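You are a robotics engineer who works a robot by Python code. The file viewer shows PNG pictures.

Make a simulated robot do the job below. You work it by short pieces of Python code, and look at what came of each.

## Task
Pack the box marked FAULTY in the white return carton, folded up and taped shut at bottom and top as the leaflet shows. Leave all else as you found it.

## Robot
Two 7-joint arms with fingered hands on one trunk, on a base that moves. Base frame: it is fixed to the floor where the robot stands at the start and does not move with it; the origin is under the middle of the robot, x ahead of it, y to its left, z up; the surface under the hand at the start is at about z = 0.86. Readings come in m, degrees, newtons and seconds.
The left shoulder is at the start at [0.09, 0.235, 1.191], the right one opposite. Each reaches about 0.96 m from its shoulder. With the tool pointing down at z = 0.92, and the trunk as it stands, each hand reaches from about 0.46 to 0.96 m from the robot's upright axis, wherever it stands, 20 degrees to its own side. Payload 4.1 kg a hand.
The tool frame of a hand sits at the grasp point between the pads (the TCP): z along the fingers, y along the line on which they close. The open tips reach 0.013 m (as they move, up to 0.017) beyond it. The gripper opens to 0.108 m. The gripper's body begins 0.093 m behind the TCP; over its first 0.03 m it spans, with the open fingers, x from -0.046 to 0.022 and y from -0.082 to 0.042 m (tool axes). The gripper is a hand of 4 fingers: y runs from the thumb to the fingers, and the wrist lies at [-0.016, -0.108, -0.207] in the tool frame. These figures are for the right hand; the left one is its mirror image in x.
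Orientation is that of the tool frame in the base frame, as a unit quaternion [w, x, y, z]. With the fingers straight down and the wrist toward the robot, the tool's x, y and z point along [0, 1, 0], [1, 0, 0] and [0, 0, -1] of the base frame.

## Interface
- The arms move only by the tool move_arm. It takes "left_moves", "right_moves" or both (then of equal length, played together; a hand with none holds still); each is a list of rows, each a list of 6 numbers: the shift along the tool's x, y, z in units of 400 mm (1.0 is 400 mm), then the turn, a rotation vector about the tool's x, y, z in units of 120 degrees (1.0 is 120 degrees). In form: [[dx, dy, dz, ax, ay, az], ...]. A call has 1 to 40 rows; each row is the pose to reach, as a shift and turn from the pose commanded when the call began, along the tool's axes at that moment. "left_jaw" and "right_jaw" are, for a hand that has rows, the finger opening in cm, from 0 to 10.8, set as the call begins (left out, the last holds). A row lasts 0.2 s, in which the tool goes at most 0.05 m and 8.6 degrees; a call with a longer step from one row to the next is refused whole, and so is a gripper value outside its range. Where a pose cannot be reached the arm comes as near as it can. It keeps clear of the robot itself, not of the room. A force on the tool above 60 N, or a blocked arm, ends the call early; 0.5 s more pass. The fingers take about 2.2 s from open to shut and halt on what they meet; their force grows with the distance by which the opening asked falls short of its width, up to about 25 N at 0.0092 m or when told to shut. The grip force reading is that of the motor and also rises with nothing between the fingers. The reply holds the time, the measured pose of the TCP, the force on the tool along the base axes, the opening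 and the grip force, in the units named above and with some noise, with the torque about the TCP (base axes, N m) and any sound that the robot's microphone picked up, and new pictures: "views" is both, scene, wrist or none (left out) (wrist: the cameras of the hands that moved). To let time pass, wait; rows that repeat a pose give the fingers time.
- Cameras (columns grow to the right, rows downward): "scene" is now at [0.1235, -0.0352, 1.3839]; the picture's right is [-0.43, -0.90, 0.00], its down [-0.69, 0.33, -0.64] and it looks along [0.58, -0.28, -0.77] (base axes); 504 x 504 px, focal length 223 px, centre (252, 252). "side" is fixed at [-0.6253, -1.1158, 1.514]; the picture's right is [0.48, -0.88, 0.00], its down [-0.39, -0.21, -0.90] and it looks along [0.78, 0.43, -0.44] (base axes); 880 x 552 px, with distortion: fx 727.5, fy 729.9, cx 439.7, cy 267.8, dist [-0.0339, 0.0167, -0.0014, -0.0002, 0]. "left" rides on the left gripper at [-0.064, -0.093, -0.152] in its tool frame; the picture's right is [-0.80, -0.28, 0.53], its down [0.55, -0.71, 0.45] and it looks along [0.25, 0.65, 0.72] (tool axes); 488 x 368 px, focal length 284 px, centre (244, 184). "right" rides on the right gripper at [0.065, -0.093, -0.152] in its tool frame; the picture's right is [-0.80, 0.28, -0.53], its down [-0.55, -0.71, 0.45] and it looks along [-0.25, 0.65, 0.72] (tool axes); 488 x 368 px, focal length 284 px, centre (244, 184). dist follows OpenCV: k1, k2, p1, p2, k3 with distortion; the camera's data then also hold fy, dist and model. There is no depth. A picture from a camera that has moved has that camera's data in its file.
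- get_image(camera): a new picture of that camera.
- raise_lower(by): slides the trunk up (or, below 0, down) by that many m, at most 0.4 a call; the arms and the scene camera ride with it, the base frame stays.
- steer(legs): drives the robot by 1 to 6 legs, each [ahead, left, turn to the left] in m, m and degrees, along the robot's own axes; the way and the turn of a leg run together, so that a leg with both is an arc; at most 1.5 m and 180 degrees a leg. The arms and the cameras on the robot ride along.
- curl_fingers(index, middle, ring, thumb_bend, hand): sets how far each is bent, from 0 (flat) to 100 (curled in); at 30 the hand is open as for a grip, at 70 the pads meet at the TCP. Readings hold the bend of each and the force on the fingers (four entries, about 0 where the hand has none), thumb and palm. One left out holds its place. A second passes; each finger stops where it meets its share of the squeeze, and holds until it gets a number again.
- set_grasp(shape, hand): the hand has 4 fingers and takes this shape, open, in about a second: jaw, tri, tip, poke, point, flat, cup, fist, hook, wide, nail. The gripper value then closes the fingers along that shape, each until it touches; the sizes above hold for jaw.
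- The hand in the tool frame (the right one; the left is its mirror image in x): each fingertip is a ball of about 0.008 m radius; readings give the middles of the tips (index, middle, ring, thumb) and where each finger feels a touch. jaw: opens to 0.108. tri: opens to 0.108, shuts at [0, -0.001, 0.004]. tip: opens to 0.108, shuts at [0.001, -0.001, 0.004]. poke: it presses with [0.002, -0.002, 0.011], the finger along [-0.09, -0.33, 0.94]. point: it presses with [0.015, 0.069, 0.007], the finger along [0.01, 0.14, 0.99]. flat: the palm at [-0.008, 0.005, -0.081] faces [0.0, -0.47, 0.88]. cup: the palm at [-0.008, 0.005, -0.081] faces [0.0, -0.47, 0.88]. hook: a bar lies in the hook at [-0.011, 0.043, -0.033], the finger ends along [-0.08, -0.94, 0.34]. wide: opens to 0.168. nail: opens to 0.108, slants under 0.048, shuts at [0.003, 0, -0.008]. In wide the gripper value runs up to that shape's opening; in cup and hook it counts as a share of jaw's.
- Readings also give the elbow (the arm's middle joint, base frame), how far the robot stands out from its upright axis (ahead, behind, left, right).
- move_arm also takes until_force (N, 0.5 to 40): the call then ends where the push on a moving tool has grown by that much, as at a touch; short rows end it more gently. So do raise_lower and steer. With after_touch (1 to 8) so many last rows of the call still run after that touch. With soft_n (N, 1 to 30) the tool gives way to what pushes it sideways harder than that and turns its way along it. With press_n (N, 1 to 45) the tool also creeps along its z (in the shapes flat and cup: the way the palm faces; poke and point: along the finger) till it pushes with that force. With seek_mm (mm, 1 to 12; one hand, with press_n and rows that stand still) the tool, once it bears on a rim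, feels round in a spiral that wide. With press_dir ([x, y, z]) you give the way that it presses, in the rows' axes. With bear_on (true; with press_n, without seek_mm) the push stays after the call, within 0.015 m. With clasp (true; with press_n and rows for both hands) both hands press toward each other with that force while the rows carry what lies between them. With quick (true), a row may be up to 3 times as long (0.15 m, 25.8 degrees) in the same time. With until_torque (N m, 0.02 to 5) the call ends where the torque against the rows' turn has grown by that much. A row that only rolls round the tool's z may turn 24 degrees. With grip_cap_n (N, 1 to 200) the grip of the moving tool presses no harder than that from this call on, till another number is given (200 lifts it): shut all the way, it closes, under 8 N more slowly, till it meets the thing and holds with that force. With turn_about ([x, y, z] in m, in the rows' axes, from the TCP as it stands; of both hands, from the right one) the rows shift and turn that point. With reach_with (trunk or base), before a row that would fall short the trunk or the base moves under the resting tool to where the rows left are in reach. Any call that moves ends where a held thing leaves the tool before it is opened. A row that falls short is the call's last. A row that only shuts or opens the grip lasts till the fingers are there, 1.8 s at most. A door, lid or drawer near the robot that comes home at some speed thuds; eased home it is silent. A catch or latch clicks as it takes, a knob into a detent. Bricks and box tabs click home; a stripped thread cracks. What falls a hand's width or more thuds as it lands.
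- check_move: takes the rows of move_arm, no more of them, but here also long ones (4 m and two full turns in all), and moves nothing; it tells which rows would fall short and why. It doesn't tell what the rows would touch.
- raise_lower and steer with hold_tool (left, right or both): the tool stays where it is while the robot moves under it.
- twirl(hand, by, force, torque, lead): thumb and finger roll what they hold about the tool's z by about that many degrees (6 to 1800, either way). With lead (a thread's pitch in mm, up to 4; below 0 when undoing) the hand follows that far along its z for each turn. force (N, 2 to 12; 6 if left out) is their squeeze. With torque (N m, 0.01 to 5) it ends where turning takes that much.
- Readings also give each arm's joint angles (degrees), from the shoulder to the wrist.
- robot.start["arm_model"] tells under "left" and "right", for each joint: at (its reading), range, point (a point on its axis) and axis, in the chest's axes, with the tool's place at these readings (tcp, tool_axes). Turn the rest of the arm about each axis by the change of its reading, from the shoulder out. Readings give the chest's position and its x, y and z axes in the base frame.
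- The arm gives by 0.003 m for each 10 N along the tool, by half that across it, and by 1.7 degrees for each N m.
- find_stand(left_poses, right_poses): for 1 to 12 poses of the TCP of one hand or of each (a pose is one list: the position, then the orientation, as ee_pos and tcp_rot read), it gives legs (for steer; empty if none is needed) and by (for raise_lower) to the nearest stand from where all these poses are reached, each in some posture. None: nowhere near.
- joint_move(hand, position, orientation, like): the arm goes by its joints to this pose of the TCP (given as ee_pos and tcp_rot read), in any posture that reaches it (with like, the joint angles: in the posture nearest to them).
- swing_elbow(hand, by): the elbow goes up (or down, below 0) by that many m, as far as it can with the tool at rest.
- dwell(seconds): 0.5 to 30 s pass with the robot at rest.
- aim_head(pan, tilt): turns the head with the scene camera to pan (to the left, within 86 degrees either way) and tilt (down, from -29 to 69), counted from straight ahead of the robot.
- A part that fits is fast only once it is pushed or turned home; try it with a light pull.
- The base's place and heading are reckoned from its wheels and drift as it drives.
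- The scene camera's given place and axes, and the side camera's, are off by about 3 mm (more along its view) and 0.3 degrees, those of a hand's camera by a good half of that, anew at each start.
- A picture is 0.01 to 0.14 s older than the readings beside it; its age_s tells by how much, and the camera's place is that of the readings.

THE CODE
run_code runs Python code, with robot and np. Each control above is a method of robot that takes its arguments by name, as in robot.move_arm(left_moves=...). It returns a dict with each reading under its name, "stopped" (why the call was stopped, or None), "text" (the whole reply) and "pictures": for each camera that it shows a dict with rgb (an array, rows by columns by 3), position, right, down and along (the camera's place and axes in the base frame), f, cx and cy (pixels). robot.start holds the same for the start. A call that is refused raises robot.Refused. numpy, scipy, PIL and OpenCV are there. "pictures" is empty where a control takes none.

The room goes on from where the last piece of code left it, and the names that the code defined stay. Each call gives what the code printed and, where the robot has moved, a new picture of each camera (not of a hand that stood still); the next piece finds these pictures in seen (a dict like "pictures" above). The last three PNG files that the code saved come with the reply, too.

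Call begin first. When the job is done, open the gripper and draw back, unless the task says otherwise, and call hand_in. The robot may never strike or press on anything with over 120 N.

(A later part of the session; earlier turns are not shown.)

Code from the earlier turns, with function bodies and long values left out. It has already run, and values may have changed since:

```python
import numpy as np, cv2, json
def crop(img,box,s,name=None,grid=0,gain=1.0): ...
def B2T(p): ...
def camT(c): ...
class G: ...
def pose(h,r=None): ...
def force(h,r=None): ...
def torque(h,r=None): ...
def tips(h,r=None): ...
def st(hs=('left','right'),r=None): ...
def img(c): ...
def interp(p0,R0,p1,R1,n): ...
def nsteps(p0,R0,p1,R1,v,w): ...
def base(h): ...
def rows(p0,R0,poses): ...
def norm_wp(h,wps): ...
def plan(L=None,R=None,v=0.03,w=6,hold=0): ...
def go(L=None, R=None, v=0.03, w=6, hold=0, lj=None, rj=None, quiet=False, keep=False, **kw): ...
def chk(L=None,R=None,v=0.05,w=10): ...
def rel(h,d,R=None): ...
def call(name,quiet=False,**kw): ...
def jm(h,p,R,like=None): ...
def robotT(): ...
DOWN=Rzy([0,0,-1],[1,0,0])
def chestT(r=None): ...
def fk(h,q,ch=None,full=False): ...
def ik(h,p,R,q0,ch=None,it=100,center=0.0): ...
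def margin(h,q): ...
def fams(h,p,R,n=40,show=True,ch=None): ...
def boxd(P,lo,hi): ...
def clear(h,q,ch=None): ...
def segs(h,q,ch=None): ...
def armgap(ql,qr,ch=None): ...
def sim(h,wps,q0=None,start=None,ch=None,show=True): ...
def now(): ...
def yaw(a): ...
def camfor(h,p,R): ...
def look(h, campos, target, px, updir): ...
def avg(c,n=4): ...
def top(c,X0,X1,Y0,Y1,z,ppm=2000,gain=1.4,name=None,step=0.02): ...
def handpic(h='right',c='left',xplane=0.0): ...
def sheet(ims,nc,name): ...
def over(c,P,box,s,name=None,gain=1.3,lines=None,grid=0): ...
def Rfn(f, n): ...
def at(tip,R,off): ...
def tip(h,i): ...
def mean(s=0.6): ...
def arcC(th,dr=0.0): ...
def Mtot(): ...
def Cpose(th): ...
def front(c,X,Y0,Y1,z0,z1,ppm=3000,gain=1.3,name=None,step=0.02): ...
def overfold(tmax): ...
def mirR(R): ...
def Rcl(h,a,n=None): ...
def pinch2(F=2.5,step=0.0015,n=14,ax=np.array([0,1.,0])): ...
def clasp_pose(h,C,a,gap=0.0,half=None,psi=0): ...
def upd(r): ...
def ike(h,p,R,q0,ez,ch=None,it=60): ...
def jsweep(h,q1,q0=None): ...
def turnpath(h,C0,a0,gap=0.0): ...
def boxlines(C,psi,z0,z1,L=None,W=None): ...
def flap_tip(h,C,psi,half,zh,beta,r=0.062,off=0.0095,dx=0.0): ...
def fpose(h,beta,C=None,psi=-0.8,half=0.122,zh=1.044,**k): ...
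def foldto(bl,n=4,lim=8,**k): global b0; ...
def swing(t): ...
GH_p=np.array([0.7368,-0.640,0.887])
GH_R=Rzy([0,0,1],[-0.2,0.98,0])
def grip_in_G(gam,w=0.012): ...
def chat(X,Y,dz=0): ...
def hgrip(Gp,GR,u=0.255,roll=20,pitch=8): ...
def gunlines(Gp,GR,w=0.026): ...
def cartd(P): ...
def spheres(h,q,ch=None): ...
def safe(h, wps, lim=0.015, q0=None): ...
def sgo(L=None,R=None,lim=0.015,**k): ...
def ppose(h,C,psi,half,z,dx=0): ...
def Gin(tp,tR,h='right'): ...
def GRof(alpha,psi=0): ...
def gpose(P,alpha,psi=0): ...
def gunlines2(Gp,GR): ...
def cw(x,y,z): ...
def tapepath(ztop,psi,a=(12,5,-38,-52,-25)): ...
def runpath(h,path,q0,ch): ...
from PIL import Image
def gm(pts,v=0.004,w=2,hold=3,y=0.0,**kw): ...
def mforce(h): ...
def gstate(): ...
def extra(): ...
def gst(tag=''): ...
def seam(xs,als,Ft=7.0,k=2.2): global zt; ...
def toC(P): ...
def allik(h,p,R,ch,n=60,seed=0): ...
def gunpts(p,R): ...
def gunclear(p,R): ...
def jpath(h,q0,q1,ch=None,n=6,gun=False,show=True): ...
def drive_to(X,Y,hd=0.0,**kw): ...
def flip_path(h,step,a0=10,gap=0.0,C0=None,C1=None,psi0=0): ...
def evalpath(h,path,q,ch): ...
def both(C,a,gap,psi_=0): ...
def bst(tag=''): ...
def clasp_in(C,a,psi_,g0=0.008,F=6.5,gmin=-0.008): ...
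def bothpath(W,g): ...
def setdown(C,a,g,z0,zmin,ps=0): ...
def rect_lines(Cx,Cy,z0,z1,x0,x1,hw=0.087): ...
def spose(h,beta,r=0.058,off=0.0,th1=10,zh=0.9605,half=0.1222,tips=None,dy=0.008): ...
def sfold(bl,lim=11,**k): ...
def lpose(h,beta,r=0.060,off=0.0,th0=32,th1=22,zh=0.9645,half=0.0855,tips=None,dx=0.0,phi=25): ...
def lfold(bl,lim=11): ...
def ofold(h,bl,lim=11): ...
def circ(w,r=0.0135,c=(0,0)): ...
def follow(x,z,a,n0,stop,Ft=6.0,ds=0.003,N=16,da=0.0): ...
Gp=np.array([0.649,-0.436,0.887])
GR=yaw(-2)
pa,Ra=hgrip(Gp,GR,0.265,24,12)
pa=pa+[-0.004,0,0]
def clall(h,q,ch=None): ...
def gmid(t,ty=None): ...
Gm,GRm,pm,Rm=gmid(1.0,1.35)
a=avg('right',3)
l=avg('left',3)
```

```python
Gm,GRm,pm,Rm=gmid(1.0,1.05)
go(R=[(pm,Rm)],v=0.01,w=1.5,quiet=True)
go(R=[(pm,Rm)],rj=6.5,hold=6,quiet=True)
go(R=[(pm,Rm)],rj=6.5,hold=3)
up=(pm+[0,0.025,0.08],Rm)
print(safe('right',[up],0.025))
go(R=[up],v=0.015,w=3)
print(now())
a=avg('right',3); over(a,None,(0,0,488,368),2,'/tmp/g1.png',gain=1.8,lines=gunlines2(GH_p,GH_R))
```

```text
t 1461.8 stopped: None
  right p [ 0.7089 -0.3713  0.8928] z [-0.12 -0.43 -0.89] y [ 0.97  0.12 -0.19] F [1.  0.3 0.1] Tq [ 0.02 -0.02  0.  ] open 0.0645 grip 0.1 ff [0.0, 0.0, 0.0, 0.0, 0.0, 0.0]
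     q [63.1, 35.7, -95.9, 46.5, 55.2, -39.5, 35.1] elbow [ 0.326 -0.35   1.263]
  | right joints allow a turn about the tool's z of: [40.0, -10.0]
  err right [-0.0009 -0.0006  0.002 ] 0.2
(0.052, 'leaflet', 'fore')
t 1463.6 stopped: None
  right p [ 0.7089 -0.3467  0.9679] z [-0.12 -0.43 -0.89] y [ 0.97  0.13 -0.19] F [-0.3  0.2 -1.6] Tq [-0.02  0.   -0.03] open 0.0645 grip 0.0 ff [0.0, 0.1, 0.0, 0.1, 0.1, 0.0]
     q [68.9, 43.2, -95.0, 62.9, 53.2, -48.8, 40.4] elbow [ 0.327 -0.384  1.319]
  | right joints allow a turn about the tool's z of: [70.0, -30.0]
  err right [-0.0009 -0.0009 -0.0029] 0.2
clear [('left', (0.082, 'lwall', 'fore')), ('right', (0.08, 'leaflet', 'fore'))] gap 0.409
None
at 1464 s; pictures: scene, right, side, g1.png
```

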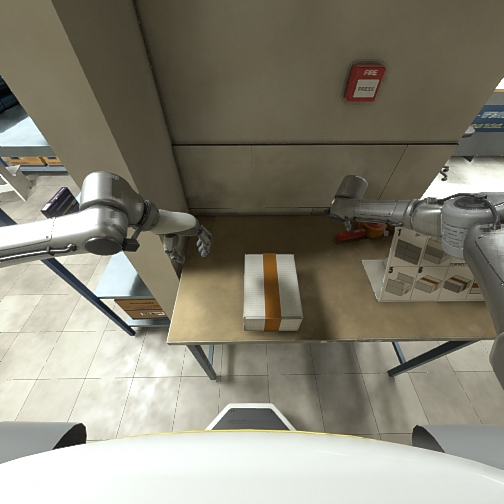

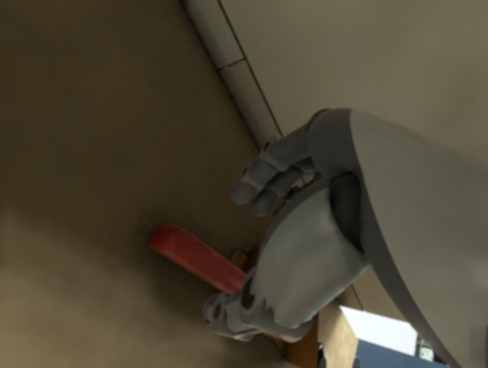

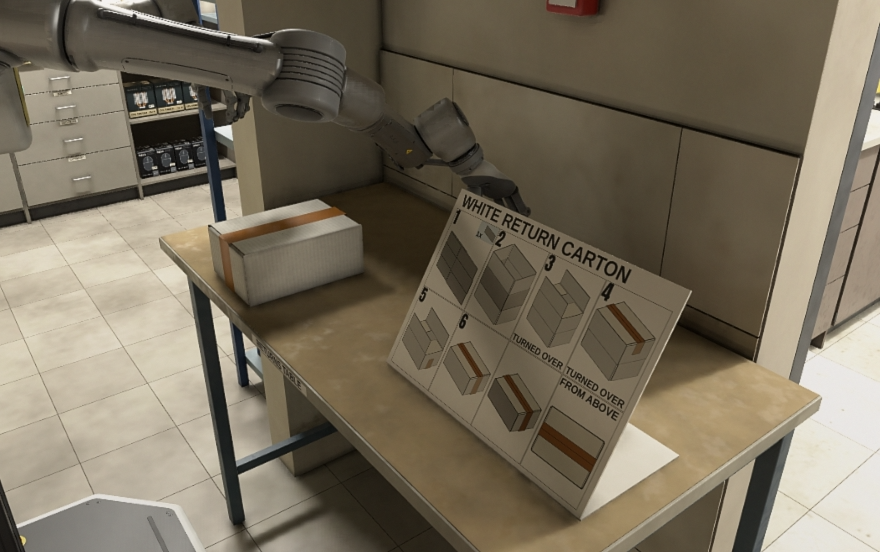

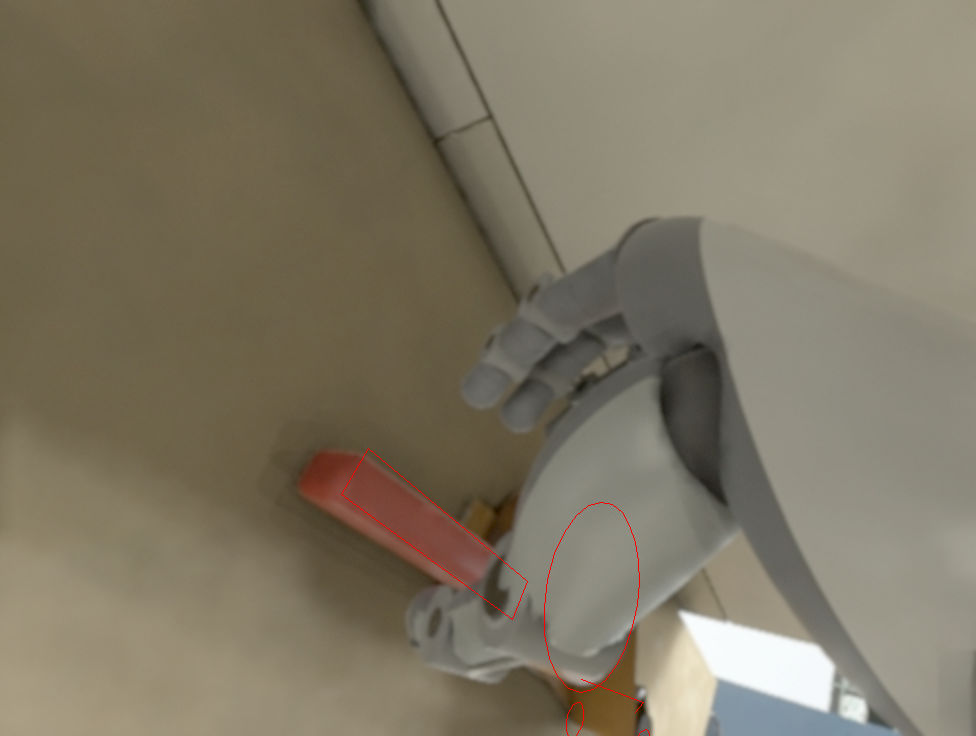

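```python
w=[(np.array([0.68,-0.27,1.08]),Rm),(np.array([0.52,-0.22,1.17]),yaw(15)@DOWN)]
sim('right',w)
print(safe('right',w,0.04))
go(R=w,v=0.03,w=5,rj=9)
print(now())
s=avg('scene',4); over(s,None,(300,190,440,290),6,'/tmp/g2.png',gain=1.6,lines=gunlines2(GH_p,GH_R))
s0=robot.start['pictures']['side']['rgb']; s1=avg('side',3)['rgb']
Image.fromarray(np.vstack([s0,s1])).save('/tmp/cmp.png')
```

```text
right q [ 76.  49. -89.  83.  53. -66.  47.] margin 49 err 0.0 clear (0.102, 'leaflet', 'fore') elb [ 0.33 -0.4   1.38]
right q [ 68.  76. -76. 127.  51. -57.  65.] margin 17 err 0.0 clear (0.177, 'back', 'hand') elb [ 0.21 -0.53  1.42]
(0.102, 'leaflet', 'fore')
t 1466.6 stopped: None
  right p [ 0.5199 -0.2194  1.1717] z [ 0.01 -0.01 -1.  ] y [0.97 0.26 0.  ] F [0.8 0.  0. ] Tq [0. 0. 0.] open 0.0889 grip 0.1 ff [0.1, 0.0, 0.0, 0.0, 0.0, 0.0]
     q [73.0, 76.7, -82.2, 127.6, 49.7, -54.8, 67.7] elbow [ 0.206 -0.531  1.437]
  | right joints allow a turn about the tool's z of: [110.0, -220.0]
  err right [-0.0001  0.0006  0.0017] 0.5
clear [('left', (0.081, 'lwall', 'fore')), ('right', (0.225, 'leaflet', 'hand'))] gap 0.316
None
at 1467 s; pictures: scene, right, side, g2.png, cmp.png
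```

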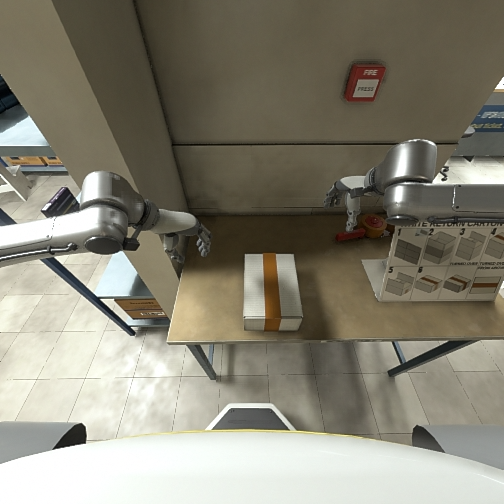

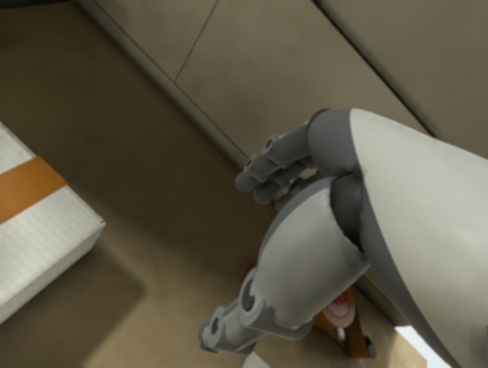

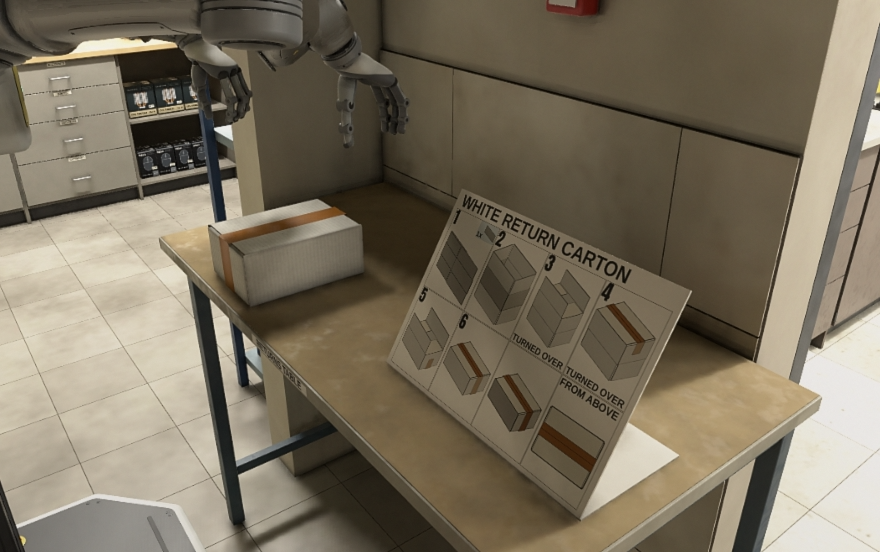

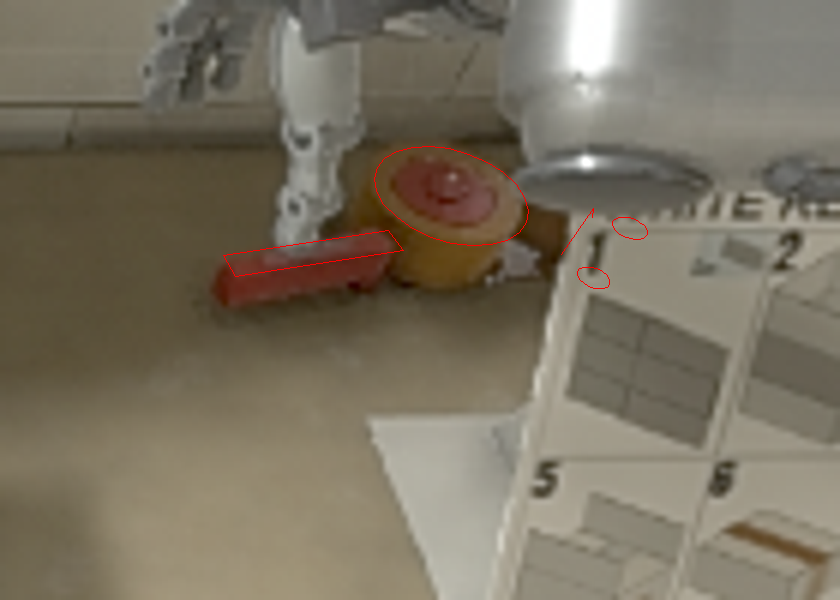

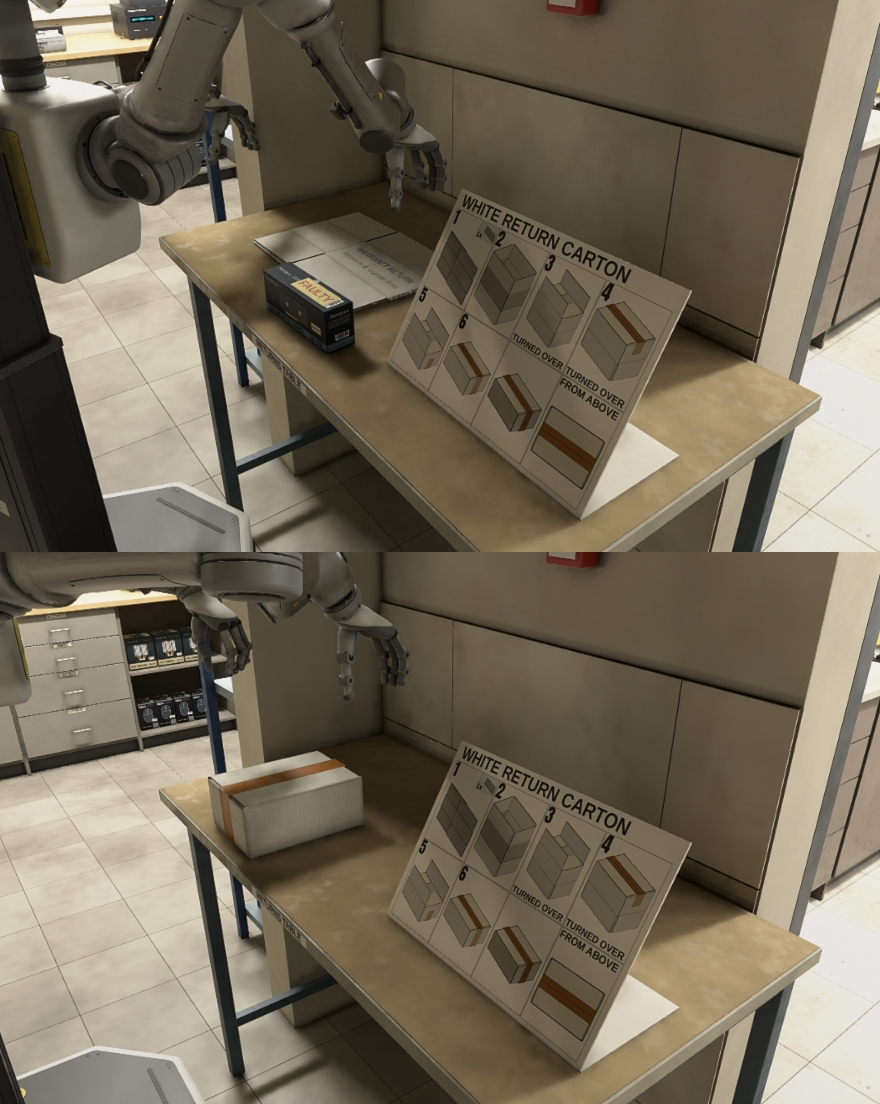

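```python
go(L=[base('left')],R=[base('right')],lj=10.8,rj=10.8,hold=6,quiet=True)
l=avg('left',4); crop(l,(220,40,450,240),4,'/tmp/l.png',gain=1.0)
drive_to(-0.24,0.0,0)
r=call('dwell',seconds=10,quiet=True); print(r['stopped'],extra())
print(now())
s=avg('scene',5); crop(s,(170,150,470,320),4,'/tmp/s.png',gain=1.2)
d=avg('side',5); crop(d,(195,185,375,315),5,'/tmp/d.png',gain=1.3)
```

```text
robot [-0.2449  0.0047 -0.1   ] None []
None []
clear [('left', (0.229, 'lwall', 'fore')), ('right', (0.265, 'leaflet', 'hand'))] gap 0.316
None
at 1482 s; pictures: scene, right, left, side, l.png, s.png, d.png
```

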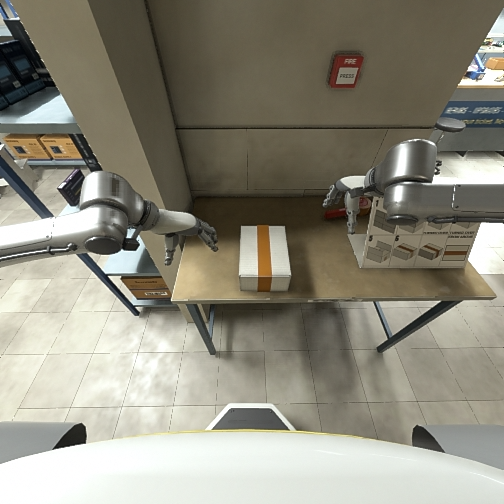

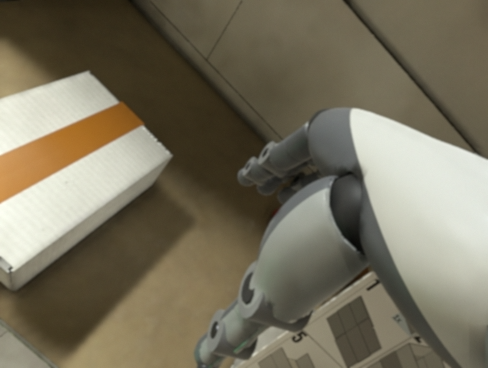

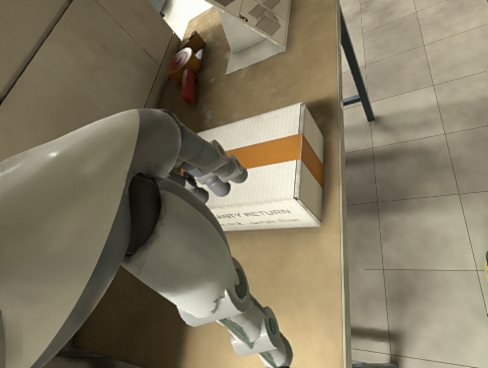

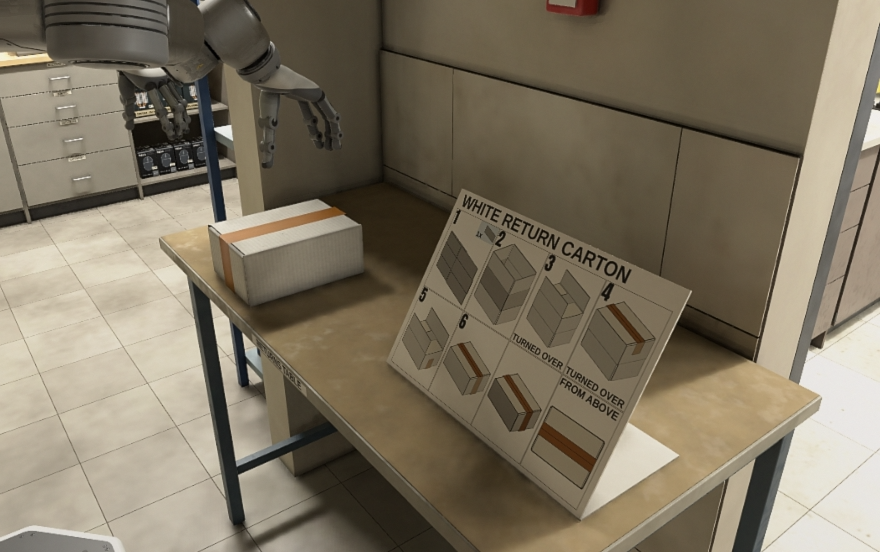

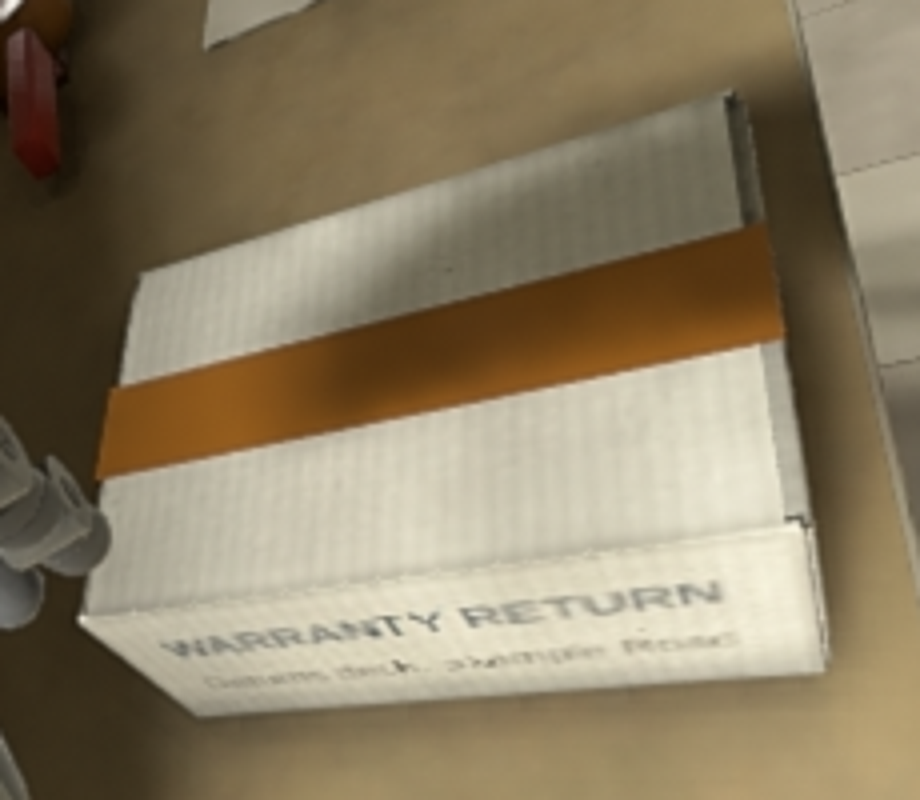

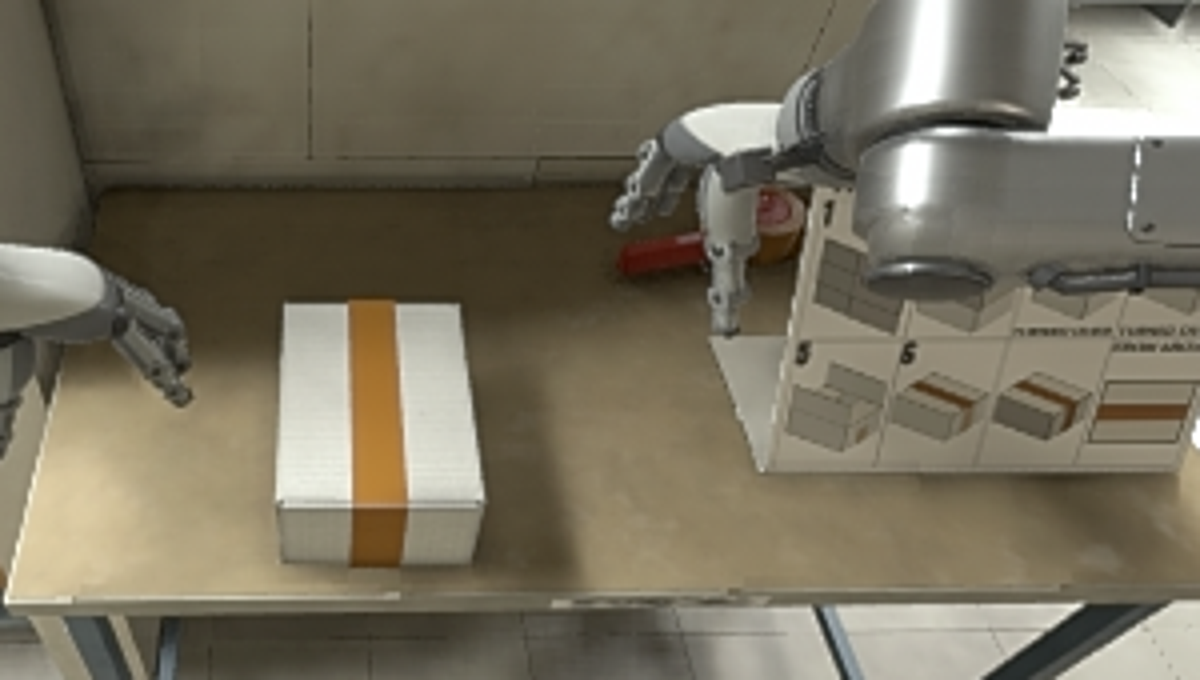

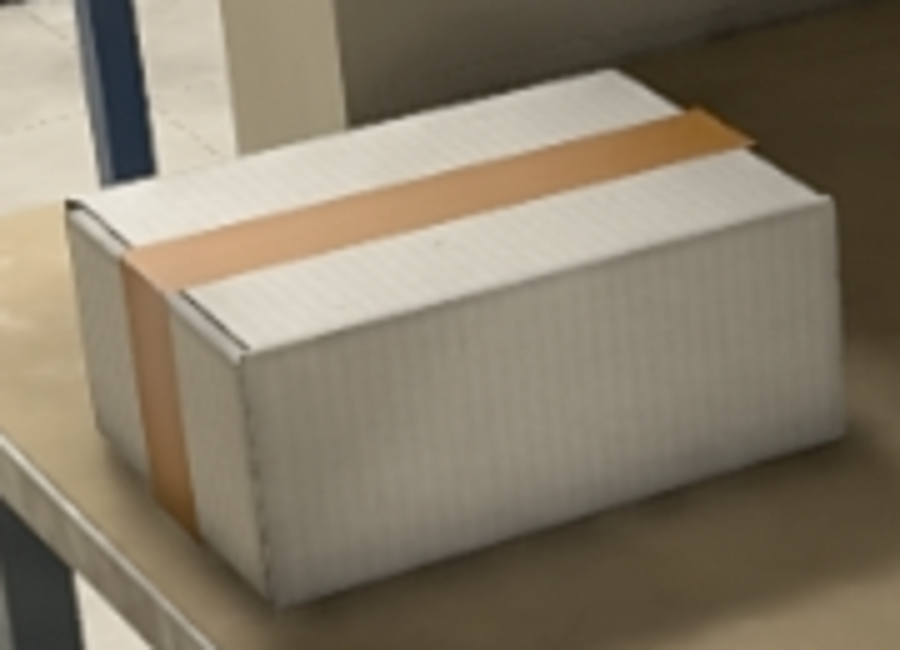

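Request:
hand_in()

```text
Handed in.
```

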